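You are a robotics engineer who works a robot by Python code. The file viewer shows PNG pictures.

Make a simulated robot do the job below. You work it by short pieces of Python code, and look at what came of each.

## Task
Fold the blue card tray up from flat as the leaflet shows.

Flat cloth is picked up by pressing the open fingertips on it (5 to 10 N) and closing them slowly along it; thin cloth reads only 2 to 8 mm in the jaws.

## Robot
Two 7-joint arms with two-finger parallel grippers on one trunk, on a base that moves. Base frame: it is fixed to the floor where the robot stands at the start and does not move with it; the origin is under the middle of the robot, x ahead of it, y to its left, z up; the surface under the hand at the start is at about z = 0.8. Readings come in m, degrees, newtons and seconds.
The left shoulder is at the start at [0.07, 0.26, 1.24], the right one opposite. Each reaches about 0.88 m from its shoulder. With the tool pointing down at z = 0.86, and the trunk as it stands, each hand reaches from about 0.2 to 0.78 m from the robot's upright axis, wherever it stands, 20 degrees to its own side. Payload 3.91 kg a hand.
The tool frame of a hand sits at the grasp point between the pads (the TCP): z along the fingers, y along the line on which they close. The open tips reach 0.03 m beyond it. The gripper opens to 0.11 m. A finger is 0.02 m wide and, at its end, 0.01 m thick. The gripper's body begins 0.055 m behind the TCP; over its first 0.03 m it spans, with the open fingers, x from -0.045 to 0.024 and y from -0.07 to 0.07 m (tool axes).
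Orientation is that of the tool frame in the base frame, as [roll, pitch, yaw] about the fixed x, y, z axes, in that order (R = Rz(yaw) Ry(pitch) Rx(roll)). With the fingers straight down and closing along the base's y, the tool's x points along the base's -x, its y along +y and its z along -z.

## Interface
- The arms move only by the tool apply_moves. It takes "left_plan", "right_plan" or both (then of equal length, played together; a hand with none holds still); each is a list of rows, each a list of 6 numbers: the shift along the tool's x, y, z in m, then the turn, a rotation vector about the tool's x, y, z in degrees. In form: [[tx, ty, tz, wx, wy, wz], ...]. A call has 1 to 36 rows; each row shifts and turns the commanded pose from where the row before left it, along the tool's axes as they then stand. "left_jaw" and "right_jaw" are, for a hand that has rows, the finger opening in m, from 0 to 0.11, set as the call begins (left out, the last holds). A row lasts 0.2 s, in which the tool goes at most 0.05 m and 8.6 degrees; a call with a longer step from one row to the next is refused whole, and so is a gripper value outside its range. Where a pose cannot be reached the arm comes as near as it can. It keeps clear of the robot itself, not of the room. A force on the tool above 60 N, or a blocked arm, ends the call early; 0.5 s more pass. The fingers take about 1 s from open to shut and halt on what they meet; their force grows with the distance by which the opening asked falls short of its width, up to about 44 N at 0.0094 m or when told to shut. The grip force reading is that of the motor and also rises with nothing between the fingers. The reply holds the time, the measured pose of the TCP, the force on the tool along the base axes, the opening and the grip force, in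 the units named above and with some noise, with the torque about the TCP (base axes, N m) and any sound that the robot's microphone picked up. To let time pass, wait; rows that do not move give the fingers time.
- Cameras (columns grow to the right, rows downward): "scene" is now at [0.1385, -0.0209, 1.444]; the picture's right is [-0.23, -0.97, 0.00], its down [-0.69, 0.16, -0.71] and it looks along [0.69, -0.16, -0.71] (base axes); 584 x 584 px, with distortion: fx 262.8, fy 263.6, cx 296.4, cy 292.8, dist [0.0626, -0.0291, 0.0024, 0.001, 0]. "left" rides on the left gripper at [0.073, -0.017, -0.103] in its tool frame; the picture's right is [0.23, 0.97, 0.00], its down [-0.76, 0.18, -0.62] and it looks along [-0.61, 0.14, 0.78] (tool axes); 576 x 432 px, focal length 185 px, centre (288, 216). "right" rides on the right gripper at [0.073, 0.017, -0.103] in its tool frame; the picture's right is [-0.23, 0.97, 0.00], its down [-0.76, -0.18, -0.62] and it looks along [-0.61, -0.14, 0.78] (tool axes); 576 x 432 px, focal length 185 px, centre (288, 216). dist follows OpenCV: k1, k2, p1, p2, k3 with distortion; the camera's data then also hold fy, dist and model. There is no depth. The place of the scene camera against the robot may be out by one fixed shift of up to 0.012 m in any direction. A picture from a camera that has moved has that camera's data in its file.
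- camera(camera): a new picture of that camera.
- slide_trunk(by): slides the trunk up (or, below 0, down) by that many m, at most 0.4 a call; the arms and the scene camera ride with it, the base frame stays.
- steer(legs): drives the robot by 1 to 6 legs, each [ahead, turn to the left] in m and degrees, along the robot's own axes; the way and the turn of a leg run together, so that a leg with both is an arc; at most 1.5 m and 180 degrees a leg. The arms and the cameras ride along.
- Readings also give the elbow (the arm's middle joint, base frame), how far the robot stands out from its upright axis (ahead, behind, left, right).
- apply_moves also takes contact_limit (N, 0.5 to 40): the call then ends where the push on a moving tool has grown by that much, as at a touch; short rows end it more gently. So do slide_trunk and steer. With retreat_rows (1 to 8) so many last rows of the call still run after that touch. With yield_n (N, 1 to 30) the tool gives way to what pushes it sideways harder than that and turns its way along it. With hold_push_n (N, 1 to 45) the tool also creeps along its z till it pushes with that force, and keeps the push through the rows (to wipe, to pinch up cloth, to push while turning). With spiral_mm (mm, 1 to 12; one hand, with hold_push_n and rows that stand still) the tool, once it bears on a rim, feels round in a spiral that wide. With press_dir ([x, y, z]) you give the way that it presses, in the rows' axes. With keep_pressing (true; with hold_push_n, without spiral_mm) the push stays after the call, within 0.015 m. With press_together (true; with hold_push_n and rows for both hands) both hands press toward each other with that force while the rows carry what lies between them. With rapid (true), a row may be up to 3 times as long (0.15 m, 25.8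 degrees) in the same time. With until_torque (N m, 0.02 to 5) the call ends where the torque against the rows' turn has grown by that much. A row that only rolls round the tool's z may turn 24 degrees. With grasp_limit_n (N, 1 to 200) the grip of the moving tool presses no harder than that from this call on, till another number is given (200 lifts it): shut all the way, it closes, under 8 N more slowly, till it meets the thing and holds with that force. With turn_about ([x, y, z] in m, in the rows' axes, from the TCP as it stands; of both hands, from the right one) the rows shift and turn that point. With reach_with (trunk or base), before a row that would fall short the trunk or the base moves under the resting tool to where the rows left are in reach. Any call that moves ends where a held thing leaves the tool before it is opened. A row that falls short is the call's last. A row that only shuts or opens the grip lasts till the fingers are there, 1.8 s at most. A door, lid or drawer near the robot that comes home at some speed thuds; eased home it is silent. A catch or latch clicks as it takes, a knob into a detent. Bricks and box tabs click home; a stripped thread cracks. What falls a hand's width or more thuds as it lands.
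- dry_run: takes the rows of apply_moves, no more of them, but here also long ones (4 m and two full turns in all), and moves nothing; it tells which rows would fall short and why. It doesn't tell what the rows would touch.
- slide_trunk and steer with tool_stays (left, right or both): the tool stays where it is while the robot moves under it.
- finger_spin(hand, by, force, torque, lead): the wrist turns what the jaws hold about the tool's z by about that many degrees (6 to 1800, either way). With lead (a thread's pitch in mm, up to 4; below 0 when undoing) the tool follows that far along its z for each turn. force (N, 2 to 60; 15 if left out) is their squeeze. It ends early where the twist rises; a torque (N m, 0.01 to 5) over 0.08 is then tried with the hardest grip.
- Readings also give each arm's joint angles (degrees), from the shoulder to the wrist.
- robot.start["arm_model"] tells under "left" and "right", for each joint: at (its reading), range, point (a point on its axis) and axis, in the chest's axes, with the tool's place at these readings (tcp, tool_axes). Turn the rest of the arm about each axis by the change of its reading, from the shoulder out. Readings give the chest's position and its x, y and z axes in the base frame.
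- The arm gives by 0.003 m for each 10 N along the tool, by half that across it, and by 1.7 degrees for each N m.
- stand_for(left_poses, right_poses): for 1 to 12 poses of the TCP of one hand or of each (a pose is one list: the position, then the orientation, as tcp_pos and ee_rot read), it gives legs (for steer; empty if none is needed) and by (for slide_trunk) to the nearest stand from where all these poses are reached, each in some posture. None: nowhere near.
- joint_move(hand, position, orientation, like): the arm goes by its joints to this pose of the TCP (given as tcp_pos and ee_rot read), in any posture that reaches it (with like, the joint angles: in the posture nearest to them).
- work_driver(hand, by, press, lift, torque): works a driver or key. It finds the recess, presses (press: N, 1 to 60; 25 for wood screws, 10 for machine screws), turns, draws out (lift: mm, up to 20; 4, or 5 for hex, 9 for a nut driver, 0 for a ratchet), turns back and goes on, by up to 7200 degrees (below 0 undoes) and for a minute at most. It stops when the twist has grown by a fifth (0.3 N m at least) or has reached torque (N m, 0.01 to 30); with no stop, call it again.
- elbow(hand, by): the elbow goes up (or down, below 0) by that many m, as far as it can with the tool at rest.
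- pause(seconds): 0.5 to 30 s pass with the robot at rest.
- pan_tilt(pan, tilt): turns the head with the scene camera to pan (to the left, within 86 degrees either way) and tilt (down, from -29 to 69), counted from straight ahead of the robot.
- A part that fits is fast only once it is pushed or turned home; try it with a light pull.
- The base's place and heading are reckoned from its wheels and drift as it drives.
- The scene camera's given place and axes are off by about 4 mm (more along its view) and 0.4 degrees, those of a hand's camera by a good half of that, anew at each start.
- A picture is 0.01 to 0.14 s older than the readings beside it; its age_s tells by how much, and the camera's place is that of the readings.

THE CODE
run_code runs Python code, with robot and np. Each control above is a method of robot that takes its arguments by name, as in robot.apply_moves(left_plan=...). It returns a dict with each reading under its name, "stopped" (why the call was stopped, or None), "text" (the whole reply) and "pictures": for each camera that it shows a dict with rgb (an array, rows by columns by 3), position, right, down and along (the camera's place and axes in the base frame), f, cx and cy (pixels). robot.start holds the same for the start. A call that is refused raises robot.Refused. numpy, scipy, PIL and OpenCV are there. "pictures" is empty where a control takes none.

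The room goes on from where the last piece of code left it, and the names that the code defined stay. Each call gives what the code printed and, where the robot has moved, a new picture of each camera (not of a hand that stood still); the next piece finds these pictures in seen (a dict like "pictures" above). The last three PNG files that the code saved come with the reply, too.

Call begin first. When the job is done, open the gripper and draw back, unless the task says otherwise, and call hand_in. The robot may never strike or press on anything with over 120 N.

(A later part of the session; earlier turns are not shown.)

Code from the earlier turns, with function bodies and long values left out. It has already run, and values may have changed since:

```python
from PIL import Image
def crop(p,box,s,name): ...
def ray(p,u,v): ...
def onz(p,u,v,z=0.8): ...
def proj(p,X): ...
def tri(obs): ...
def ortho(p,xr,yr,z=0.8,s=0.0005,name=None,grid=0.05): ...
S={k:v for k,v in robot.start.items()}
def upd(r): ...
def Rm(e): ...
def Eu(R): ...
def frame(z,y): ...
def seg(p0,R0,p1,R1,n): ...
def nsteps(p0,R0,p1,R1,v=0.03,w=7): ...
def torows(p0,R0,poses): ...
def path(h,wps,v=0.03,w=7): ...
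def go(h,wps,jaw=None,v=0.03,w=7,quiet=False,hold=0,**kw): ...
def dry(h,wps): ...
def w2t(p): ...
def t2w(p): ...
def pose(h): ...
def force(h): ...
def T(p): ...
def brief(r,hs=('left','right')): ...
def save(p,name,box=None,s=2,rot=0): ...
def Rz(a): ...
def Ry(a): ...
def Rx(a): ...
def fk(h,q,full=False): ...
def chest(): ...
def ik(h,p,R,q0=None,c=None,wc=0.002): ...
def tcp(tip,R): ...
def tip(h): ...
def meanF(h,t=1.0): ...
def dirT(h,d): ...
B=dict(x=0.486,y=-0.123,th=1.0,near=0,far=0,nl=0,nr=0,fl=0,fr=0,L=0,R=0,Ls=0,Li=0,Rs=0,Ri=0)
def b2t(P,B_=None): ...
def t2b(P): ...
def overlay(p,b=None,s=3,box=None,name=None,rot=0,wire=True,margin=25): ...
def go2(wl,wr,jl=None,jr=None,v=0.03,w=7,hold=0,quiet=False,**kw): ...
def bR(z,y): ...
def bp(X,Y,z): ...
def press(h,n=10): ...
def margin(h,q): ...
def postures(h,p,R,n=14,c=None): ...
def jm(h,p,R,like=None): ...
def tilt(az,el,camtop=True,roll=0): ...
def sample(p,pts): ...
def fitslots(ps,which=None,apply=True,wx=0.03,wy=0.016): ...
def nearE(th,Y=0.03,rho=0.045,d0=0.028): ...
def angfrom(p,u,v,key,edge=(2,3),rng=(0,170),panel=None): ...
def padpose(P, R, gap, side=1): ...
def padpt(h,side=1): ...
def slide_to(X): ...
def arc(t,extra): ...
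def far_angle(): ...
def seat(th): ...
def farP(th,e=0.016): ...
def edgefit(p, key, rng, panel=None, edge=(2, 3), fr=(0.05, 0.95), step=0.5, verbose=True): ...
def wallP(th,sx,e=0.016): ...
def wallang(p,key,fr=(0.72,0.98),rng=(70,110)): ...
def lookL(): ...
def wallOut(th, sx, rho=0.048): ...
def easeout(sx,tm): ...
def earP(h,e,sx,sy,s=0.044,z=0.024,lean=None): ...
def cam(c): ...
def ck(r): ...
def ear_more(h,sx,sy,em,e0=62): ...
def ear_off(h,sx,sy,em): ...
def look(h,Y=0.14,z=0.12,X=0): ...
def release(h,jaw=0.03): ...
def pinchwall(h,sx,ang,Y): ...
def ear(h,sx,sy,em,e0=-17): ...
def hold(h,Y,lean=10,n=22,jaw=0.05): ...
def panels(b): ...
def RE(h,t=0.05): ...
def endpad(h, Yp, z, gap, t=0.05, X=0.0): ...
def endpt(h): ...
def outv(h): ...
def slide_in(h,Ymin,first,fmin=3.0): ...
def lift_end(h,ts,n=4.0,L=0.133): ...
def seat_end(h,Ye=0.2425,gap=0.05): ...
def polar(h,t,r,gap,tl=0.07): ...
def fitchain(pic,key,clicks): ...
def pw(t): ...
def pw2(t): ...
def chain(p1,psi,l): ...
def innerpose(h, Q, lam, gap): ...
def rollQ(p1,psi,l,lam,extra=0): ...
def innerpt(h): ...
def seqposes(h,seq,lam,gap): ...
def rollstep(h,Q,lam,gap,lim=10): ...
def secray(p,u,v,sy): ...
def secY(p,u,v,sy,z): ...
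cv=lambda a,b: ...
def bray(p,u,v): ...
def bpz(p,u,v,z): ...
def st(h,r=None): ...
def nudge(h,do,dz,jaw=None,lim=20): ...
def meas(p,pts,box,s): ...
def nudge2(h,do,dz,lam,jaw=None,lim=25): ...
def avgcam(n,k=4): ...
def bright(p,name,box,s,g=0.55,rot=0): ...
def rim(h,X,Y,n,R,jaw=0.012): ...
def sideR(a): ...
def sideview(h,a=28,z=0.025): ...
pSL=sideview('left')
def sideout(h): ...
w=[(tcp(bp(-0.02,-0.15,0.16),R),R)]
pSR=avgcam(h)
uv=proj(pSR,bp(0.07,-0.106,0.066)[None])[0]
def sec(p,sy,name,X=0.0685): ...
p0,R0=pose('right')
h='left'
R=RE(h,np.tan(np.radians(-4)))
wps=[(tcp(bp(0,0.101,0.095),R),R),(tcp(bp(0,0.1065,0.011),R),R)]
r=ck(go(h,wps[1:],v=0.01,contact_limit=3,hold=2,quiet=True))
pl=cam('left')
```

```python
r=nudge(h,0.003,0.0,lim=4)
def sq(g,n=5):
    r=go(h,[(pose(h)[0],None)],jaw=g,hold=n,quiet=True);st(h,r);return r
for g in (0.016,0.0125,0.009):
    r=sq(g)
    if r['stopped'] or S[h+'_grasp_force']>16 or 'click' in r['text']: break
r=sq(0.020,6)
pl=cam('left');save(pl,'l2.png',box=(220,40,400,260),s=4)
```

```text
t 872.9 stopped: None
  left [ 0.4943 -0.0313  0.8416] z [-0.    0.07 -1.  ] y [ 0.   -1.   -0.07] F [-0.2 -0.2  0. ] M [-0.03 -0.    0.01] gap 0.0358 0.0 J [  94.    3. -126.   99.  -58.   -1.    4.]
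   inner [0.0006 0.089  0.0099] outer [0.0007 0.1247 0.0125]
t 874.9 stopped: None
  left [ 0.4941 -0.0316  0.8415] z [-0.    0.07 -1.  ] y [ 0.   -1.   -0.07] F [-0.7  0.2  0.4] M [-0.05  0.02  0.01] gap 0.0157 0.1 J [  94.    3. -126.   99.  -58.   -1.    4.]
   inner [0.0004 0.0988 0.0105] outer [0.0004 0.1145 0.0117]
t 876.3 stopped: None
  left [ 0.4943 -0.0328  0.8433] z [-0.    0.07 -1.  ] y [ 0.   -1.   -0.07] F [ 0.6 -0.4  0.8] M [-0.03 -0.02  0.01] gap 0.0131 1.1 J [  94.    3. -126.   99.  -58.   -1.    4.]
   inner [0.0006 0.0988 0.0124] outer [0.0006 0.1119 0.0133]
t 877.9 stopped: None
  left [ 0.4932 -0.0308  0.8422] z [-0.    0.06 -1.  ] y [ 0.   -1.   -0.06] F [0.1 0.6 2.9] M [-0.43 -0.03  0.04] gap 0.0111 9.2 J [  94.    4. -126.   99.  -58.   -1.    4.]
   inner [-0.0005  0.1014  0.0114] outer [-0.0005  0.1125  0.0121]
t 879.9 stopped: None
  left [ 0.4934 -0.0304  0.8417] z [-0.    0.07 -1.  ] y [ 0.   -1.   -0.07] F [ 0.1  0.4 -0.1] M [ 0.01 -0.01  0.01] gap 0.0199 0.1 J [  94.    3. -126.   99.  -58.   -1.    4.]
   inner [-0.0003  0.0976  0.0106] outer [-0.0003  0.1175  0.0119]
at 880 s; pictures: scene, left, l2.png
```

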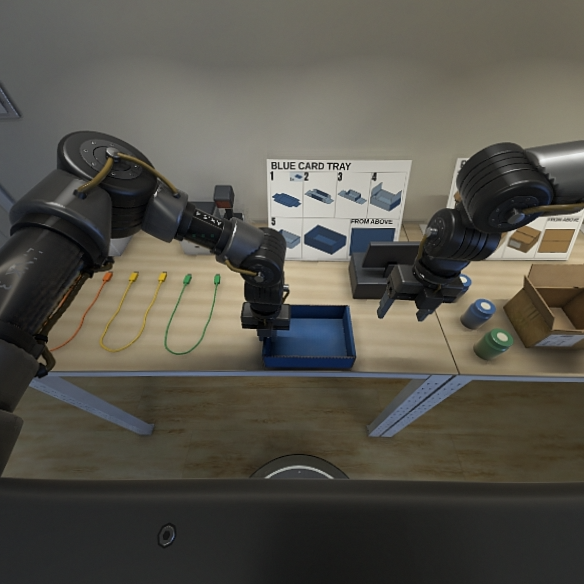

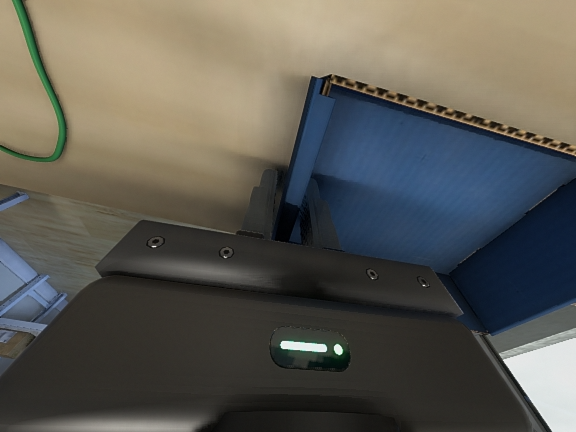

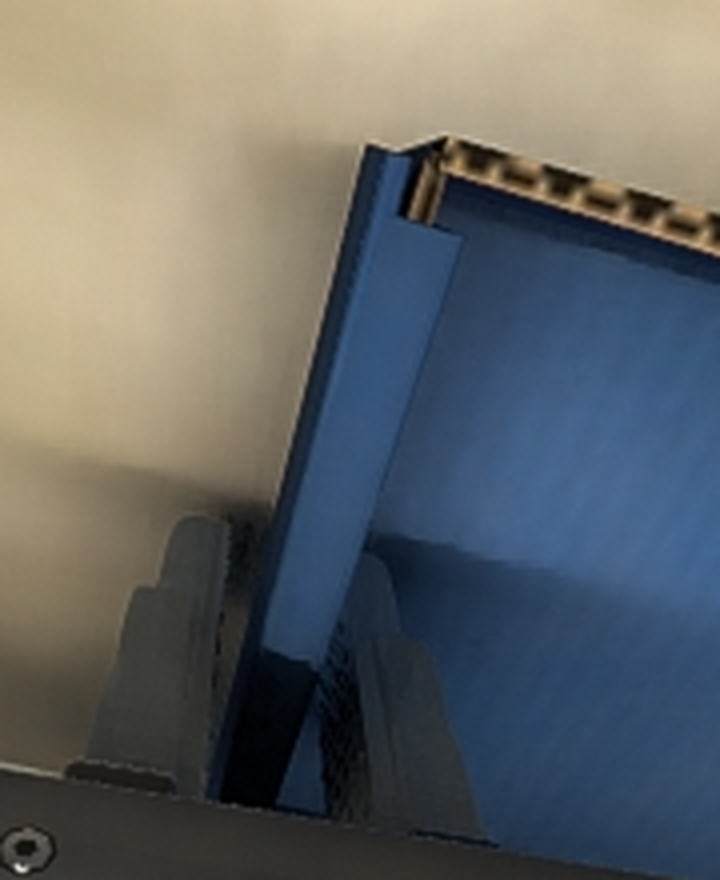

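```python
for g in (0.007,0.005):
    r=sq(g,6);c='click' in r['text']
    r=sq(0.020,6);c|='click' in r['text']
    if c or r['stopped']:break
pl=cam('left');save(pl,'l2.png',box=(220,40,400,260),s=4)
```

```text
t 881.9 stopped: None
  left [ 0.494  -0.0322  0.8432] z [-0.    0.04 -1.  ] y [ 0.   -1.   -0.04] F [ 0.1 -0.4  3.7] M [-0.86  0.05  0.03] gap 0.0097 19.3 J [  94.    4. -126.  100.  -57.   -2.    3.]
   inner [0.0003 0.1002 0.0125] outer [0.0003 0.1099 0.0129]
t 884.6 stopped: None
  left [ 0.4944 -0.0326  0.8436] z [-0.    0.03 -1.  ] y [ 0.   -1.   -0.03] F [0.4 0.4 0. ] M [-0.04 -0.01 -0.01] gap 0.0202 0.1 J [  94.    5. -125.  100.  -56.   -2.    3.]
   inner [0.0007 0.0941 0.0128] outer [0.0007 0.1143 0.0134]
t 886.6 stopped: None
  left [ 0.4933 -0.0322  0.8446] z [-0.    0.02 -1.  ] y [ 0.01 -1.   -0.02] F [-0.5 -0.7  1.2] M [-0.33  0.   -0.01] gap 0.0088 28.0 J [  94.    6. -125.  101.  -56.   -2.    3.]
   inner [-0.0003  0.0999  0.014 ] outer [-0.0003  0.1087  0.0142]
t 888.5 stopped: None
  left [ 0.4933 -0.0328  0.8433] z [-0.    0.03 -1.  ] y [ 0.01 -1.   -0.03] F [ 0.3 -0.9  1.1] M [-0.02 -0.02  0.01] gap 0.0199 0.0 J [  94.    5. -125.  100.  -56.   -2.    3.]
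   inner [-0.0004  0.0941  0.0126] outer [-0.0004  0.1139  0.0131]
at 888 s; pictures: scene, l2.png
```

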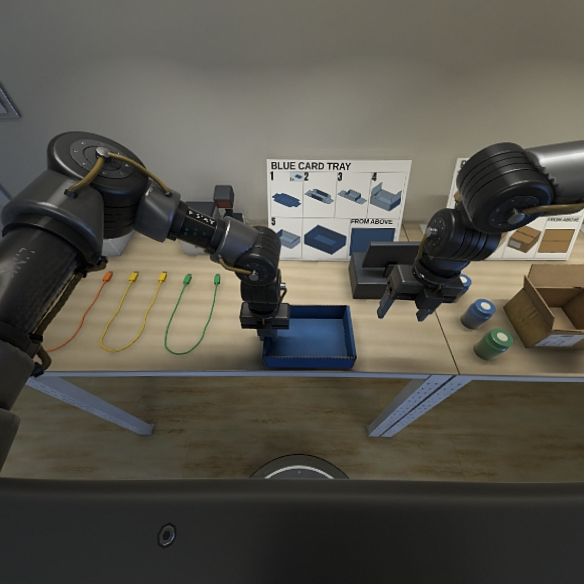

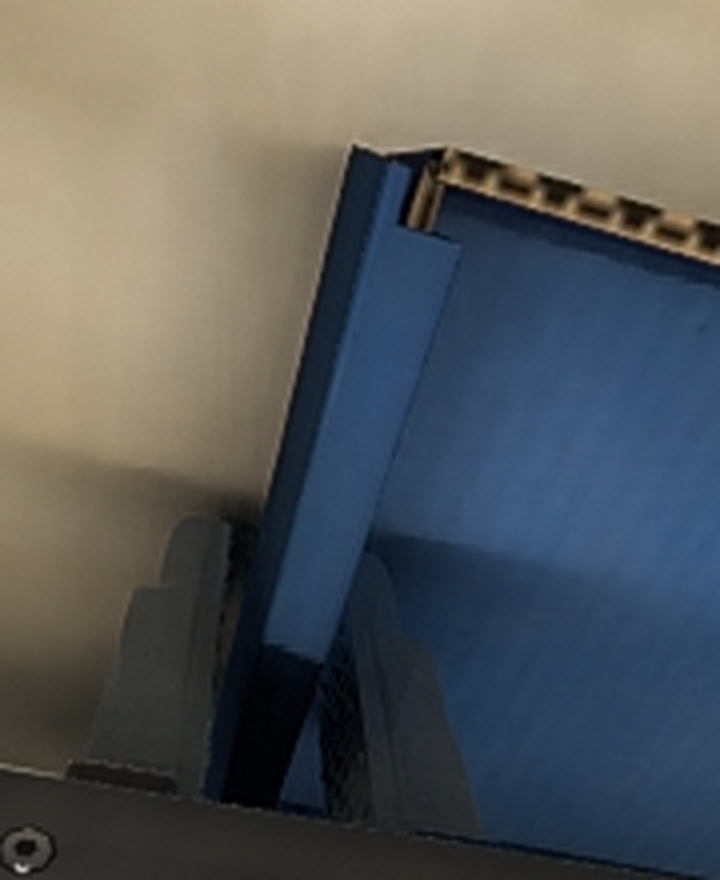

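```python
r=sq(0.034,3)
B['y']=-0.1385
p0,R0=pose(h)
ck(go(h,[(p0+np.array([0,0,0.075]),None)],v=0.012,contact_limit=4,hold=1,quiet=True))
R=sideR(25)
wps=[(tcp(bp(-0.02,0.05,0.10),R),R),(tcp(bp(-0.05,0.05,0.022),R),R)];dry(h,wps)
ck(go(h,wps[:1],jaw=0.004,hold=2,quiet=True))
r=ck(go(h,wps[1:],v=0.01,contact_limit=3,hold=2))
pT=avgcam(h,6);print(t2b(pT['position']))
def flat(p,sy,X0,X1,z=0.0018,s=0.00008,g=0.5):
    gx,gy=np.meshgrid(np.arange(X0,X1,s),np.arange(0.116,0.088,-s))
    im=sample(p,b2t(np.stack([gx,sy*gy,0*gx+z],-1))).astype(float)
    return (255*(im/255)**g).astype(np.uint8)
Image.fromarray(np.vstack([flat(pT,1,-0.075,0.0,s=0.00006),flat(pT,1,0.0,0.075,s=0.00006)])).save('f.png')
bright(pT,'l.png',(160,0,400,200),5,g=0.6)
```

```text
t 889.9 stopped: None
  left [ 0.4935 -0.0328  0.8431] z [-0.    0.03 -1.  ] y [ 0.   -1.   -0.03] F [-0.4  0.3 -0.1] M [-0.01 -0.01 -0.02] gap 0.0339 0.0 J [  94.    5. -125.  100.  -56.   -2.    3.]
   inner [-0.0003  0.087   0.0122] outer [-0.0003  0.1209  0.0131]
every row is in reach
t 899.4 stopped: None
  left [ 0.4562 -0.0899  0.8467] z [-0.43 -0.01 -0.9 ] y [ 0.   -1.    0.01] F [0.2 0.4 0.4] M [-0.01  0.03  0.01] gap 0.0041 0.1 J [  90.   -2. -122.   83.  -60.   29.   -5.]
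[0.0739 0.0659 0.1078]
at 899 s; pictures: scene, left, f.png, l.png
```

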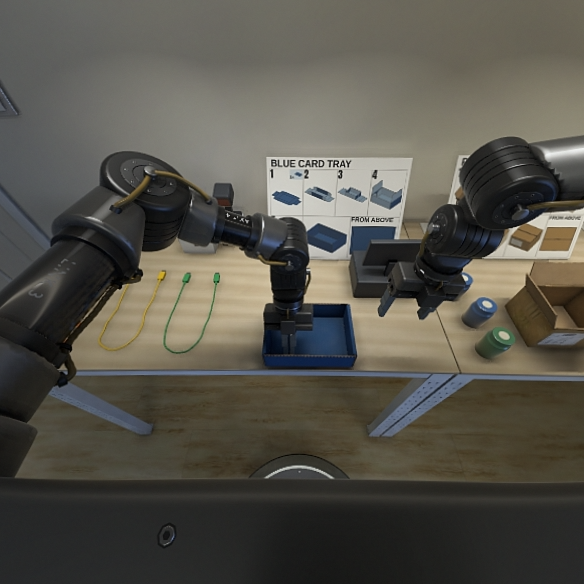

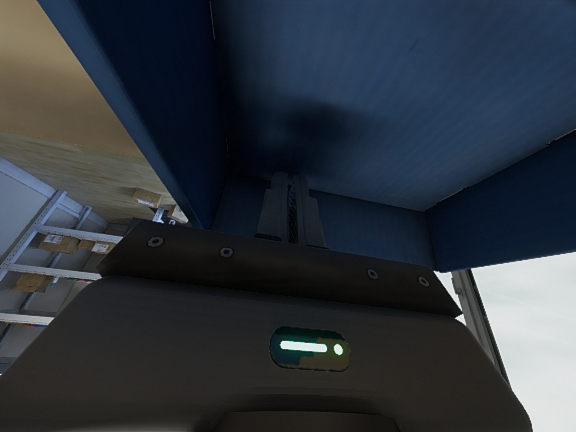

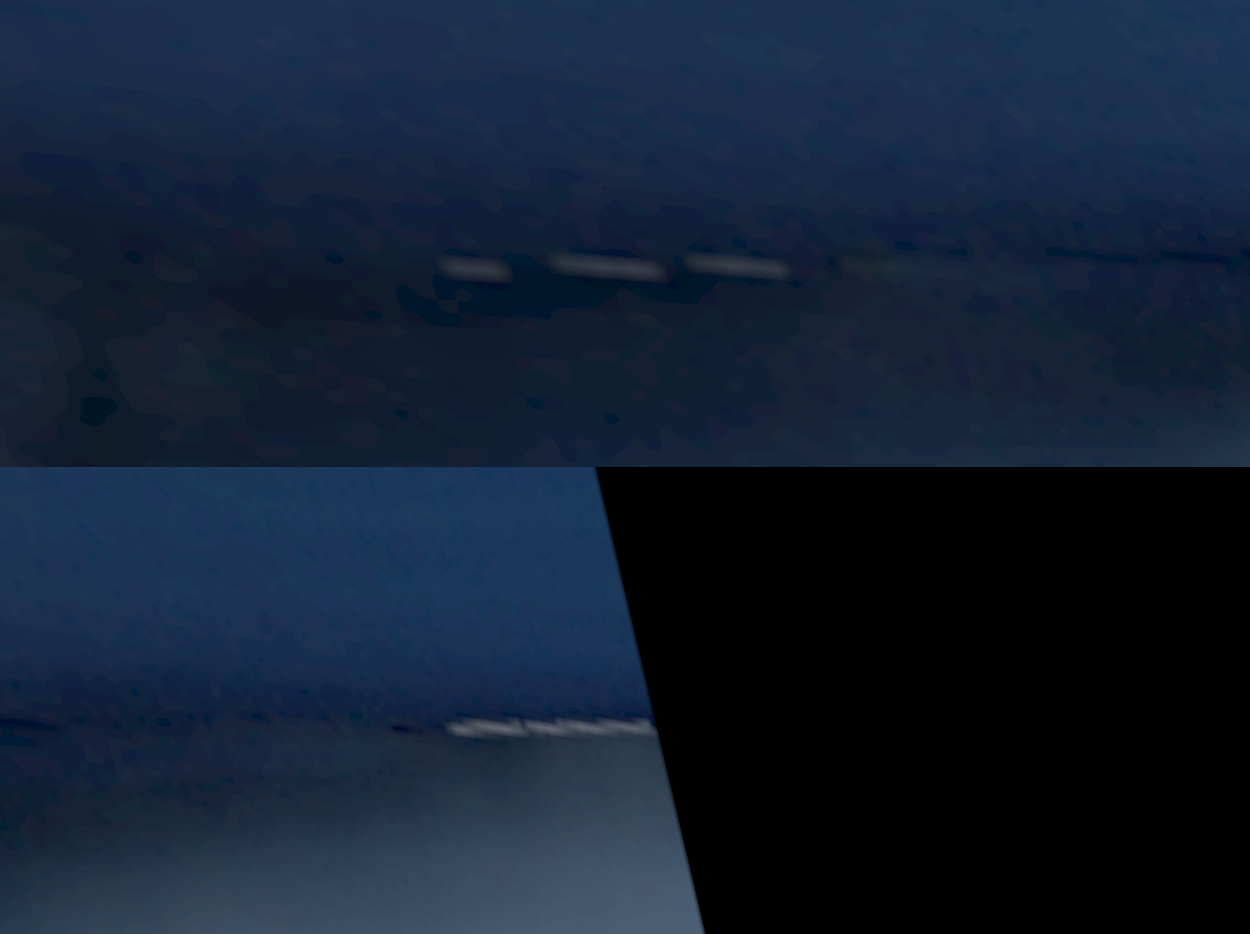

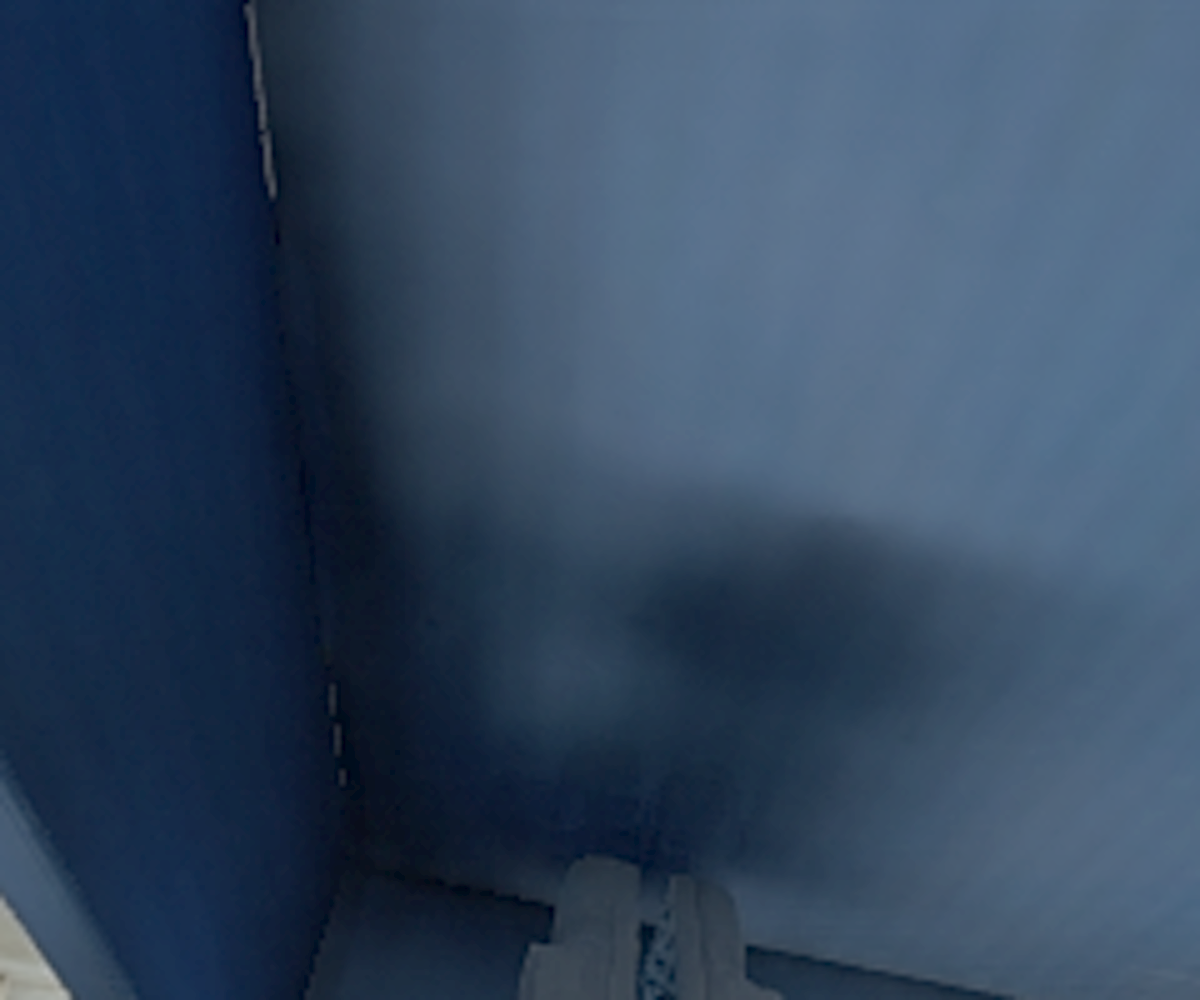

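```python
p0,R0=pose(h)
ck(go(h,[(p0+np.array([0.03,0,0.08]),None)],v=0.012,contact_limit=4,hold=1,quiet=True))
R=RE(h,np.tan(np.radians(-4.5)))
wps=[(tcp(bp(0,0.101,0.095),R),R),(tcp(bp(0,0.1065,0.0155),R),R)]
ck(go(h,wps[:1],jaw=0.036,hold=2,quiet=True))
r=ck(go(h,wps[1:],v=0.01,contact_limit=3,hold=2,quiet=True));st(h,r)
r=ck(go(h,wps[1:],v=0.003,contact_limit=3,hold=2,quiet=True));st(h,r)
r=sq(0.015,4);r=sq(0.0068,6)
for i in range(3):
    if 'click' in r['text'] or force(h)[2]>20:break
    r=nudge(h,0,-0.0025,lim=15)
pl=cam('left');save(pl,'l2.png',box=(220,40,400,260),s=4)
```

```text
t 908.8 stopped: None
  left [ 0.4932 -0.0341  0.8467] z [-0.    0.07 -1.  ] y [ 0.   -1.   -0.07] F [-0.6 -0.3  0.4] M [ 0.    0.05 -0.02] gap 0.0362 0.1 J [  94.    3. -125.   99.  -59.   -1.    4.]
   inner [-0.0005  0.0886  0.0149] outer [-0.0005  0.1247  0.0176]
t 909.6 stopped: None
  left [ 0.4937 -0.0346  0.8435] z [ 0.    0.08 -1.  ] y [ 0.01 -1.   -0.08] F [-0.1  1.  -1.2] M [0.03 0.01 0.01] gap 0.0362 0.1 J [  94.    2. -125.   99.  -59.   -1.    4.]
   inner [0.0002 0.0882 0.0117] outer [0.0001 0.1243 0.0145]
t 911.4 stopped: None
  left [ 0.494  -0.0355  0.8447] z [-0.    0.08 -1.  ] y [ 0.01 -1.   -0.08] F [ 0.1 -0.2  0.5] M [ 0.05  0.02 -0.02] gap 0.0153 0.0 J [  94.    2. -125.   99.  -59.   -1.    4.]
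   inner [0.0003 0.0976 0.0137] outer [0.0003 0.1129 0.0149]
t 913.1 stopped: None
  left [ 0.4942 -0.0358  0.847 ] z [-0.    0.06 -1.  ] y [ 0.01 -1.   -0.06] F [0.4 0.8 3.2] M [-0.83  0.02  0.01] gap 0.0102 18.1 J [  94.    4. -125.   99.  -58.   -1.    4.]
   inner [0.0005 0.0993 0.0163] outer [0.0005 0.1095 0.0168]
t 914.4 stopped: None
  left [ 0.4935 -0.0349  0.8446] z [-0.    0.05 -1.  ] y [ 0.01 -1.   -0.05] F [1.6 1.1 5.9] M [-0.93  0.03  0.05] gap 0.0104 19.4 J [  94.    4. -125.   99.  -58.   -2.    4.]
   inner [-0.0001  0.0999  0.0139] outer [-0.0002  0.1103  0.0144]
t 915.5 stopped: None
  left [ 0.4934 -0.035   0.8446] z [-0.    0.05 -1.  ] y [ 0.01 -1.   -0.05] F [ 1.3  2.1 13.2] M [-0.88  0.14  0.02] gap 0.0105 19.2 J [  94.    4. -125.   99.  -58.   -1.    4.]
   inner [-0.0002  0.0999  0.0139] outer [-0.0003  0.1103  0.0144]
t 916.8 stopped: None
  left [ 0.4934 -0.035   0.8445] z [ 0.    0.05 -1.  ] y [ 0.01 -1.   -0.05] F [ 1.5  2.5 17.3] M [-0.86  0.16 -0.01] gap 0.0103 18.5 J [  94.    4. -125.   99.  -58.   -2.    3.]
   inner [-0.0001  0.0999  0.0138] outer [-0.0002  0.1102  0.0143]
at 917 s; pictures: scene, left, l2.png
```

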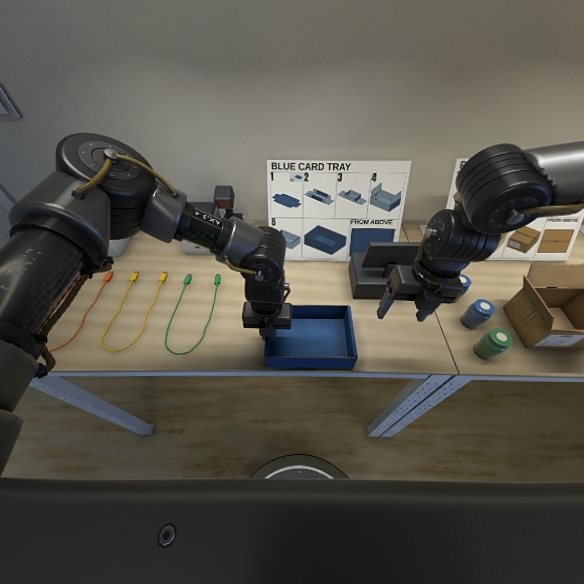

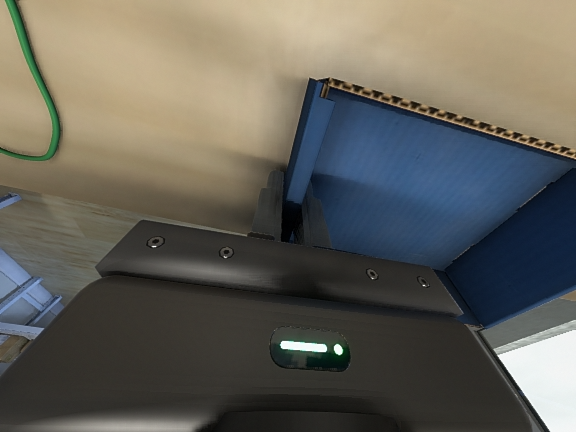

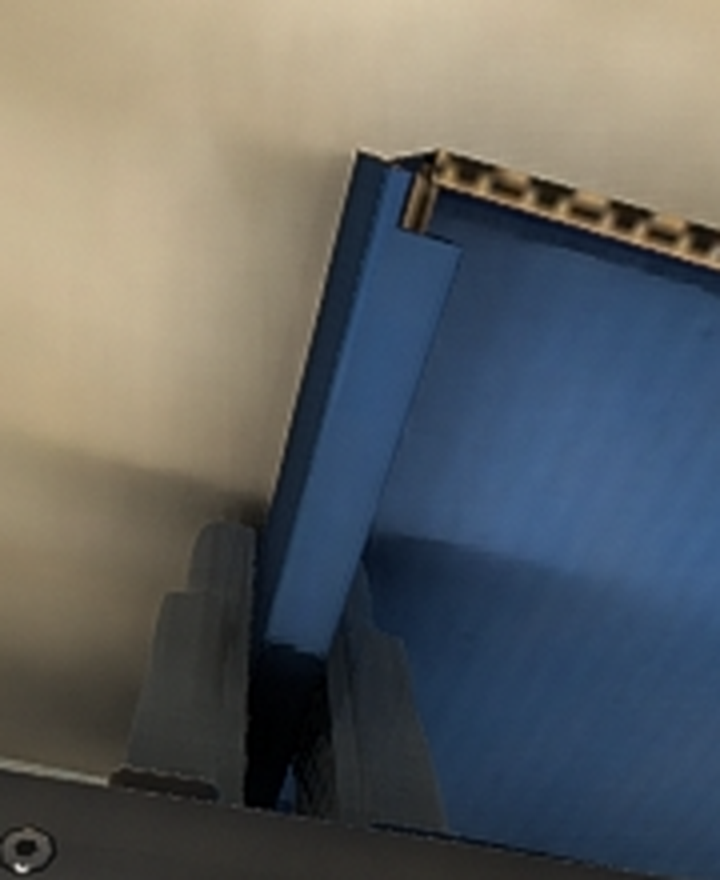

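```python
for i in range(3):
    r=nudge(h,0,-0.002,lim=12)
    if 'click' in r['text'] or force(h)[2]>27 or innerpt(h)[2]<0.009:break
pl=cam('left');save(pl,'l2.png',box=(220,40,400,260),s=4)
```

```text
t 918.0 stopped: None
  left [ 0.4934 -0.035   0.8444] z [ 0.    0.05 -1.  ] y [ 0.01 -1.   -0.05] F [ 1.2  4.4 22.3] M [-0.84  0.16  0.01] gap 0.0103 18.5 J [  93.    4. -125.   99.  -58.   -2.    3.]
   inner [-0.0001  0.0999  0.0137] outer [-0.0002  0.1102  0.0142]
t 919.1 stopped: None
  left [ 0.4939 -0.0351  0.8451] z [ 0.    0.05 -1.  ] y [ 0.01 -1.   -0.05] F [ 1.   4.2 28.2] M [-0.88  0.15 -0.02] gap 0.0103 18.3 J [  93.    4. -125.   99.  -58.   -2.    3.]
  ! heard: click, click
   inner [0.0004 0.0998 0.0144] outer [0.0004 0.11   0.0149]
at 919 s; pictures: scene, l2.png
```

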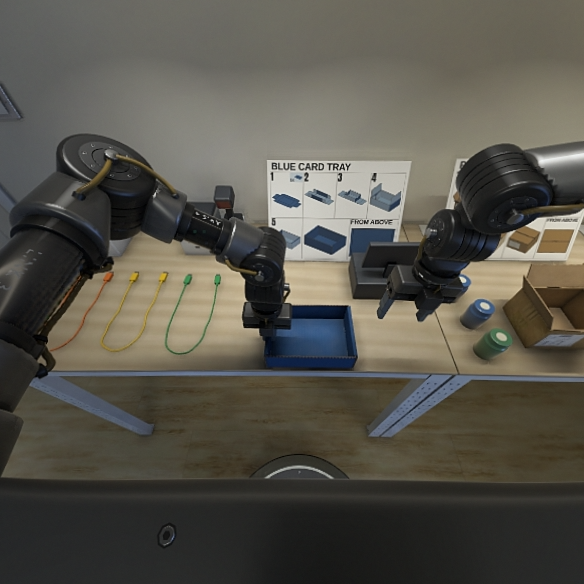

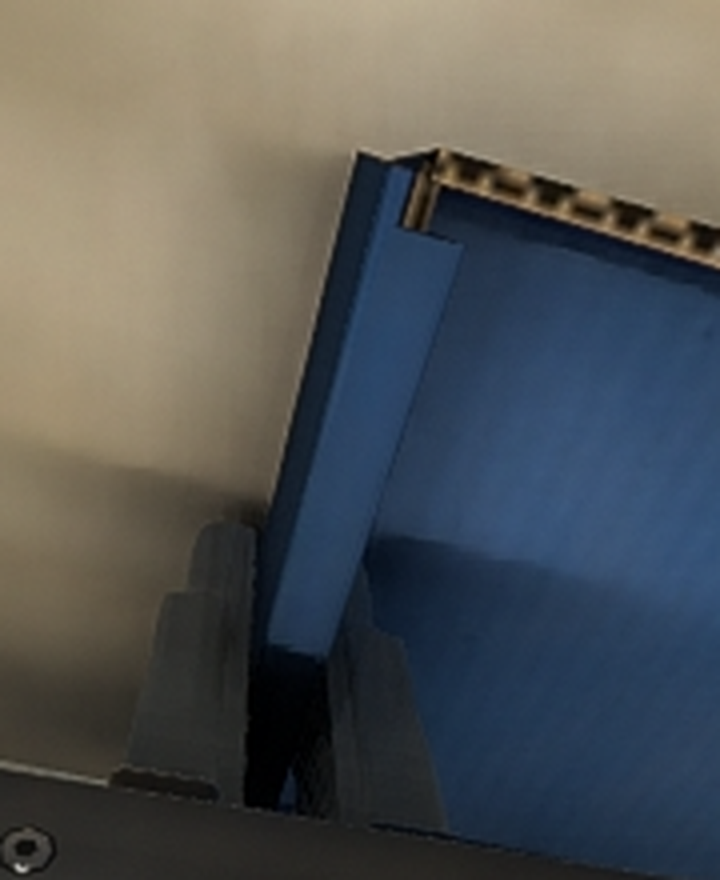

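```python
r=nudge(h,0,-0.001,lim=10)
r=upd(robot.pause(seconds=1.5));st(h,r)
for i in range(5):
    r=nudge(h,0,0.002,lim=25)
    if force(h)[2]<13:break
r=sq(0.034,6)
p0,R0=pose(h)
r=ck(go(h,[(p0+np.array([0,-0.003,0.08]),None)],v=0.012,contact_limit=4,hold=1))
pSL2=sideview('left')
Image.fromarray(np.hstack([sec(pSL,1,''),sec(pSL2,1,'')])).save('cmp.png')
```

```text
t 920.1 stopped: None
  left [ 0.4939 -0.0351  0.8449] z [ 0.    0.05 -1.  ] y [ 0.01 -1.   -0.05] F [ 0.4  4.8 29.4] M [-0.91  0.12 -0.02] gap 0.0104 19.0 J [  93.    4. -125.   99.  -58.   -2.    3.]
   inner [0.0004 0.0997 0.0142] outer [0.0004 0.1101 0.0147]
t 921.6 stopped: None
  left [ 0.4939 -0.0351  0.8448] z [ 0.    0.05 -1.  ] y [ 0.01 -1.   -0.05] F [ 0.2  4.4 29.9] M [-0.92  0.14  0.03] gap 0.0103 19.2 J [  93.    4. -125.   99.  -58.   -2.    3.]
   inner [0.0004 0.0998 0.0141] outer [0.0004 0.11   0.0146]
t 922.9 stopped: None
  left [ 0.4939 -0.0351  0.8448] z [ 0.    0.05 -1.  ] y [ 0.01 -1.   -0.05] F [ 0.2  1.5 24.6] M [-0.88  0.07  0.02] gap 0.0103 18.6 J [  93.    4. -125.   99.  -58.   -2.    3.]
   inner [0.0004 0.0997 0.0141] outer [0.0004 0.11   0.0146]
t 924.0 stopped: None
  left [ 0.4939 -0.0351  0.8448] z [ 0.    0.05 -1.  ] y [ 0.01 -1.   -0.05] F [ 1.5  1.4 20.1] M [-0.88  0.05  0.  ] gap 0.0103 18.6 J [  93.    4. -125.   99.  -58.   -2.    3.]
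   inner [0.0004 0.0997 0.0141] outer [0.0004 0.11   0.0146]
t 925.2 stopped: None
  left [ 0.4939 -0.0352  0.8448] z [ 0.    0.05 -1.  ] y [ 0.01 -1.   -0.05] F [ 1.   2.  15.2] M [-0.91 -0.02  0.  ] gap 0.0103 18.6 J [  93.    4. -125.   99.  -58.   -2.    4.]
   inner [0.0004 0.0996 0.0141] outer [0.0004 0.1099 0.0146]
t 926.5 stopped: None
  left [ 0.4937 -0.0353  0.8448] z [ 0.    0.05 -1.  ] y [ 0.01 -1.   -0.05] F [ 1.9  1.1 10.9] M [-0.92 -0.04  0.02] gap 0.0103 18.6 J [  93.    4. -125.   99.  -58.   -2.    4.]
   inner [0.0002 0.0995 0.0141] outer [0.0002 0.1098 0.0146]
t 928.0 stopped: None
  left [ 0.4937 -0.036   0.8452] z [ 0.    0.03 -1.  ] y [ 0.01 -1.   -0.03] F [-0.2 -0.2  0.3] M [ 0.   -0.04 -0.04] gap 0.0341 0.1 J [  93.    5. -124.  100.  -57.   -2.    3.]
  ! left hand out of reach, approached as far as the arm can: row 1 (row 1: the arm can't take that pose from this posture; short by 0.0 m and 3.0 degrees)
   inner [0.0003 0.0864 0.0142] outer [0.0001 0.1204 0.0153]
t 931.7 stopped: None
  left [ 0.4936 -0.0372  0.9199] z [ 0.    0.03 -1.  ] y [ 0.01 -1.   -0.03] F [ 0.2 -0.3  0.3] M [ 0.05  0.02 -0.02] gap 0.0341 0.0 J [ 101.    7. -119.  106.  -62.    3.    7.]
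every row is in reach
t 937.4 stopped: None
  left [ 0.5083 -0.0484  0.8518] z [-0.47 -0.   -0.88] y [ 0. -1.  0.] F [-0.7 -0.7 -0.1] M [ 0.03  0.02 -0.01] gap 0.075 0.0 J [  90.   -2. -127.   69.  -64.   39.  -20.]
cam [0.1268 0.1051 0.1088]
at 937 s; pictures: scene, left, cmp.png
```

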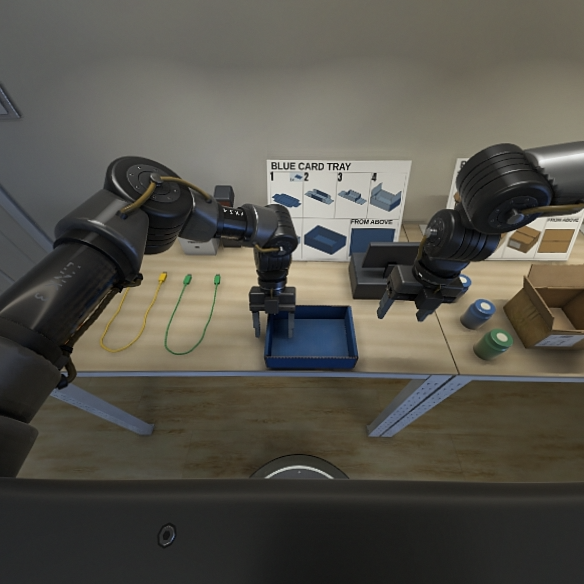

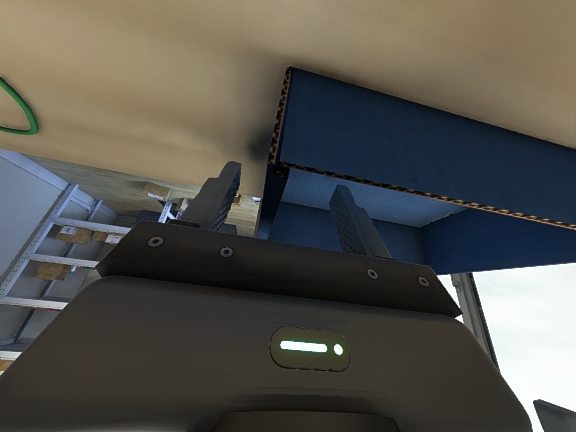

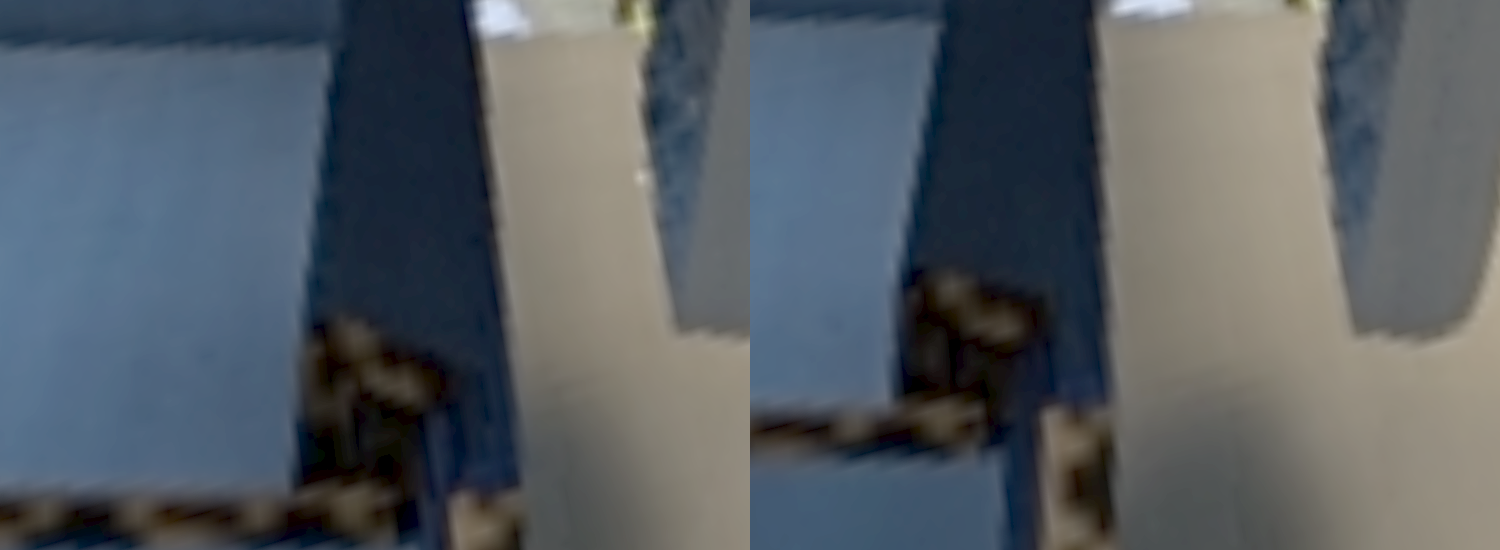

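```python
p0,R0=pose(h)
ck(go(h,[(p0+np.array([0.01,0,0.085]),None)],v=0.015,contact_limit=4,hold=1,quiet=True))
B['y']=-0.1423
R=bR([0,0,-1],[1,0,0])
ck(go(h,[(tcp(bp(0,0.1025,0.11),R),R)],jaw=0.012,hold=1,quiet=True))
pic=rim(h,0,0.1025,(8,16,16),R)
pSL3=sideview('left')
Image.fromarray(np.hstack([sec(pSL2,1,''),sec(pSL3,1,'')])).save('cmp.png')
```

```text
t 949.6 stopped: stopped in row 12 (left hand): the force on the tool changed by as much as was asked; the commanded pose now lies on the row's line, as far along as the tool got
  left [ 0.4947 -0.0403  0.897 ] z [-0. -0. -1.] y [ 1.    0.01 -0.  ] F [-0.6 -0.1  0.1] M [-0.03  0.04  0.  ] gap 0.0118 0.1 J [  94.    9. -113.  103.  -68.   -2.   93.]
   touch [0.001  0.102  0.0655]
t 951.2 stopped: None
  left [ 0.4948 -0.0406  0.8966] z [ 0.  0. -1.] y [1.   0.01 0.  ] F [-1.   0.1  7.3] M [0.02 0.07 0.03] gap 0.0119 0.0 J [  93.    9. -113.  103.  -68.   -2.   93.]
  ! heard: click, click
    8 [0.0012 0.1017 0.0651]
t 953.0 stopped: None
  left [ 0.4951 -0.0409  0.8954] z [ 0.  0. -1.] y [1.   0.01 0.  ] F [-0.7 -0.1 15.8] M [ 0.04  0.08 -0.01] gap 0.0119 0.0 J [  93.    9. -113.  103.  -68.   -2.   93.]
    16 [0.0015 0.1014 0.0639]
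t 954.6 stopped: None
  left [ 0.4951 -0.0409  0.8954] z [ 0.  0. -1.] y [1.   0.01 0.  ] F [ 0.4  0.4 16.2] M [0.06 0.04 0.02] gap 0.0119 0.0 J [  93.    9. -113.  103.  -68.   -2.   93.]
    16 [0.0015 0.1014 0.0639]
t 955.9 stopped: None
  left [ 0.4942 -0.0392  0.9149] z [ 0.  0. -1.] y [1.   0.01 0.  ] F [-0.2 -0.1  0.8] M [ 0.02 -0.02 -0.02] gap 0.0119 0.1 J [  95.   10. -111.  105.  -69.   -0.   94.]
every row is in reach
t 963.3 stopped: None
  left [ 0.5067 -0.0528  0.8501] z [-0.47  0.   -0.88] y [ 0. -1. -0.] F [-0.1  0.4 -0.3] M [ 0.    0.02 -0.02] gap 0.0749 0.1 J [  91.   -4. -132.   69.  -58.   42.  -16.]
cam [0.1268 0.1037 0.1056]
at 963 s; pictures: scene, left, cmp.png
```

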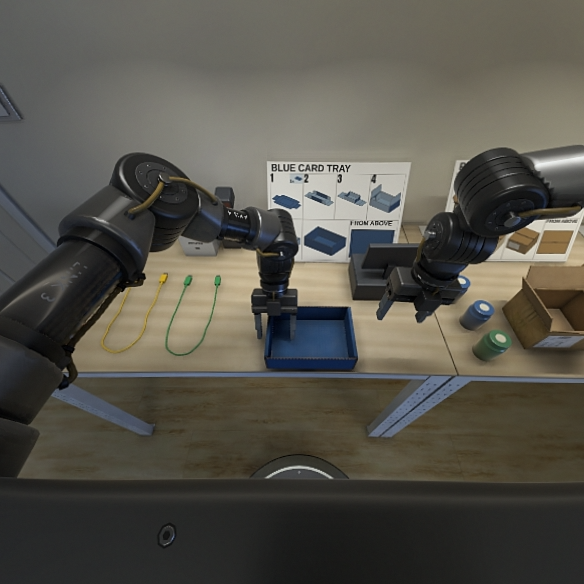

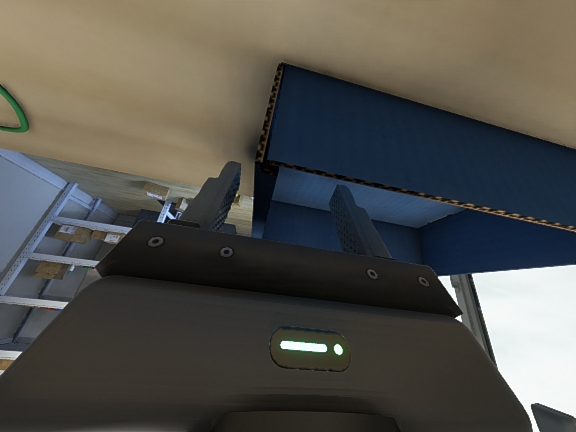

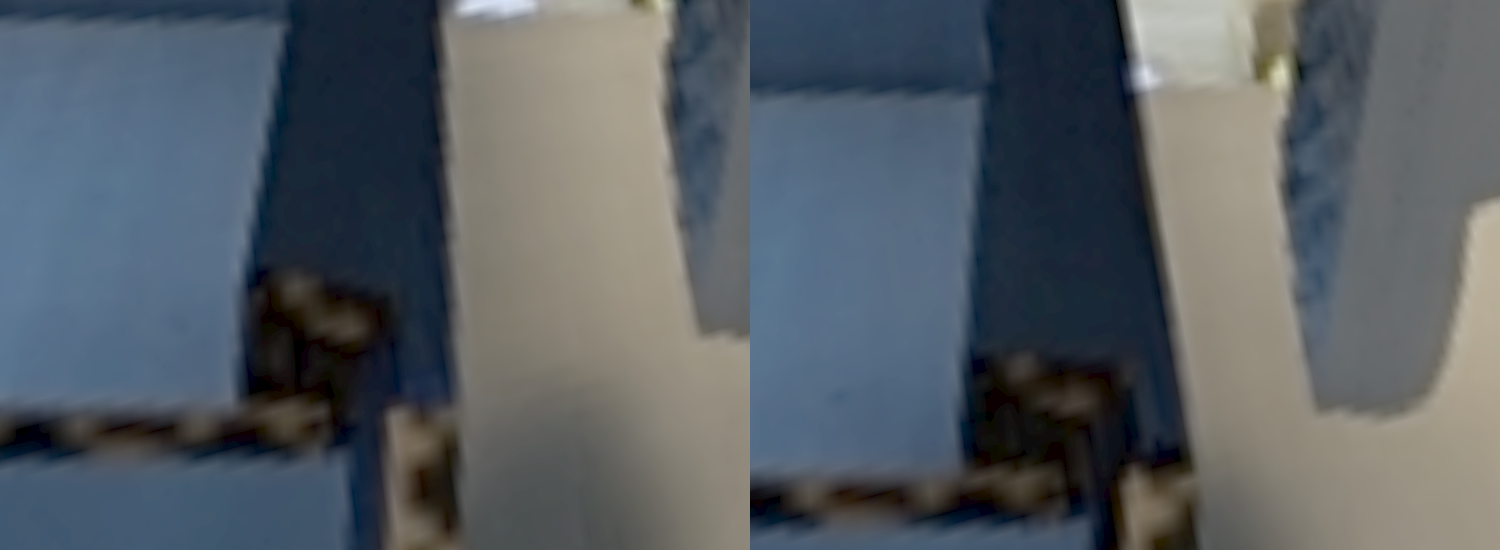

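```python
sideout('left')
B['y']=-0.143
h='right';R=bR([0,0,-1],[-1,0,0])
w=[(tcp(bp(0,-0.103,0.12),R),R)];dry(h,w)
ck(go(h,w,jaw=0.012,hold=1,quiet=True))
pic=rim(h,0,-0.103,(8,16),R);save(pic,'r.png',box=(156,90,416,260),s=4)
ck(go(h,[(tcp(bp(-0.02,-0.2,0.17),R),R)],hold=1,quiet=True))
h='left';R=bR([0,0,-1],[1,0,0])
ck(go(h,[(tcp(bp(0,0.103,0.12),R),R)],jaw=0.012,hold=1,quiet=True))
pic=rim(h,0,0.103,(8,16),R);save(pic,'l.png',box=(156,90,416,260),s=4)
```

```text
every row is in reach
t 976.7 stopped: stopped in row 13 (right hand): the force on the tool changed by as much as was asked; the commanded pose now lies on the row's line, as far along as the tool got
  right [ 0.4951 -0.2444  0.8973] z [-0.01  0.   -1.  ] y [-1.   -0.01  0.01] F [-0.  -0.5  0.2] M [-0.04 -0.01  0.01] gap 0.0117 0.1 J [  95.   17. -115.  109.  -66.   -2.   91.]
   touch [ 0.0006 -0.1013  0.0658]
t 978.3 stopped: None
  right [ 0.4952 -0.2441  0.8969] z [-0.  0. -1.] y [-1.   -0.01  0.  ] F [ 0.  -0.3  8.8] M [ 0.03 -0.02  0.01] gap 0.0116 0.0 J [  95.   17. -115.  109.  -66.   -3.   91.]
    8 [ 0.0008 -0.101   0.0654]
t 979.9 stopped: None
  right [ 0.4947 -0.2445  0.8947] z [-0.    0.01 -1.  ] y [-1.   -0.01 -0.  ] F [ 1.8 -1.  14.5] M [ 0.02 -0.07  0.01] gap 0.0116 0.0 J [  95.   17. -115.  109.  -66.   -3.   91.]
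    16 [ 0.0004 -0.1013  0.0632]
t 981.2 stopped: None
  right [ 0.4942 -0.2474  0.9146] z [-0.  0. -1.] y [-1.   -0.01  0.  ] F [-0.3  0.1  0.8] M [ 0.   -0.03 -0.02] gap 0.0117 0.1 J [  97.   17. -114.  111.  -67.   -1.   92.]
t 991.2 stopped: stopped in row 13 (left hand): the force on the tool changed by as much as was asked; the commanded pose now lies on the row's line, as far along as the tool got
  left [ 0.4941 -0.0412  0.8965] z [ 0.01 -0.   -1.  ] y [1.   0.01 0.01] F [0.3 0.1 0. ] M [ 0.04  0.04 -0.01] gap 0.0119 0.2 J [  96.    8. -115.  104.  -65.   -1.   94.]
   touch [0.0006 0.1018 0.065 ]
t 992.7 stopped: None
  left [ 0.4942 -0.0414  0.8963] z [ 0.01 -0.   -1.  ] y [1.   0.01 0.01] F [ 0.  -0.6  7.2] M [0.01 0.04 0.03] gap 0.0119 0.1 J [  96.    8. -115.  104.  -65.   -1.   94.]
    8 [0.0008 0.1016 0.0648]
t 994.3 stopped: None
  left [ 0.4946 -0.0409  0.8962] z [ 0.01  0.   -1.  ] y [1.   0.01 0.01] F [ 0.3  0.5 17.9] M [ 0.05  0.08 -0.02] gap 0.0119 0.1 J [  95.    8. -115.  104.  -65.   -1.   94.]
    16 [0.0012 0.1021 0.0647]
t 995.9 stopped: None
  left [ 0.4948 -0.0402  0.913 ] z [ 0.01  0.   -1.  ] y [1.   0.01 0.01] F [-0.   0.3  0.2] M [ 0.01 -0.01  0.02] gap 0.0119 0.0 J [  97.    9. -114.  105.  -66.    0.   95.]
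at 996 s; pictures: scene, right, left, r.png, l.png
```

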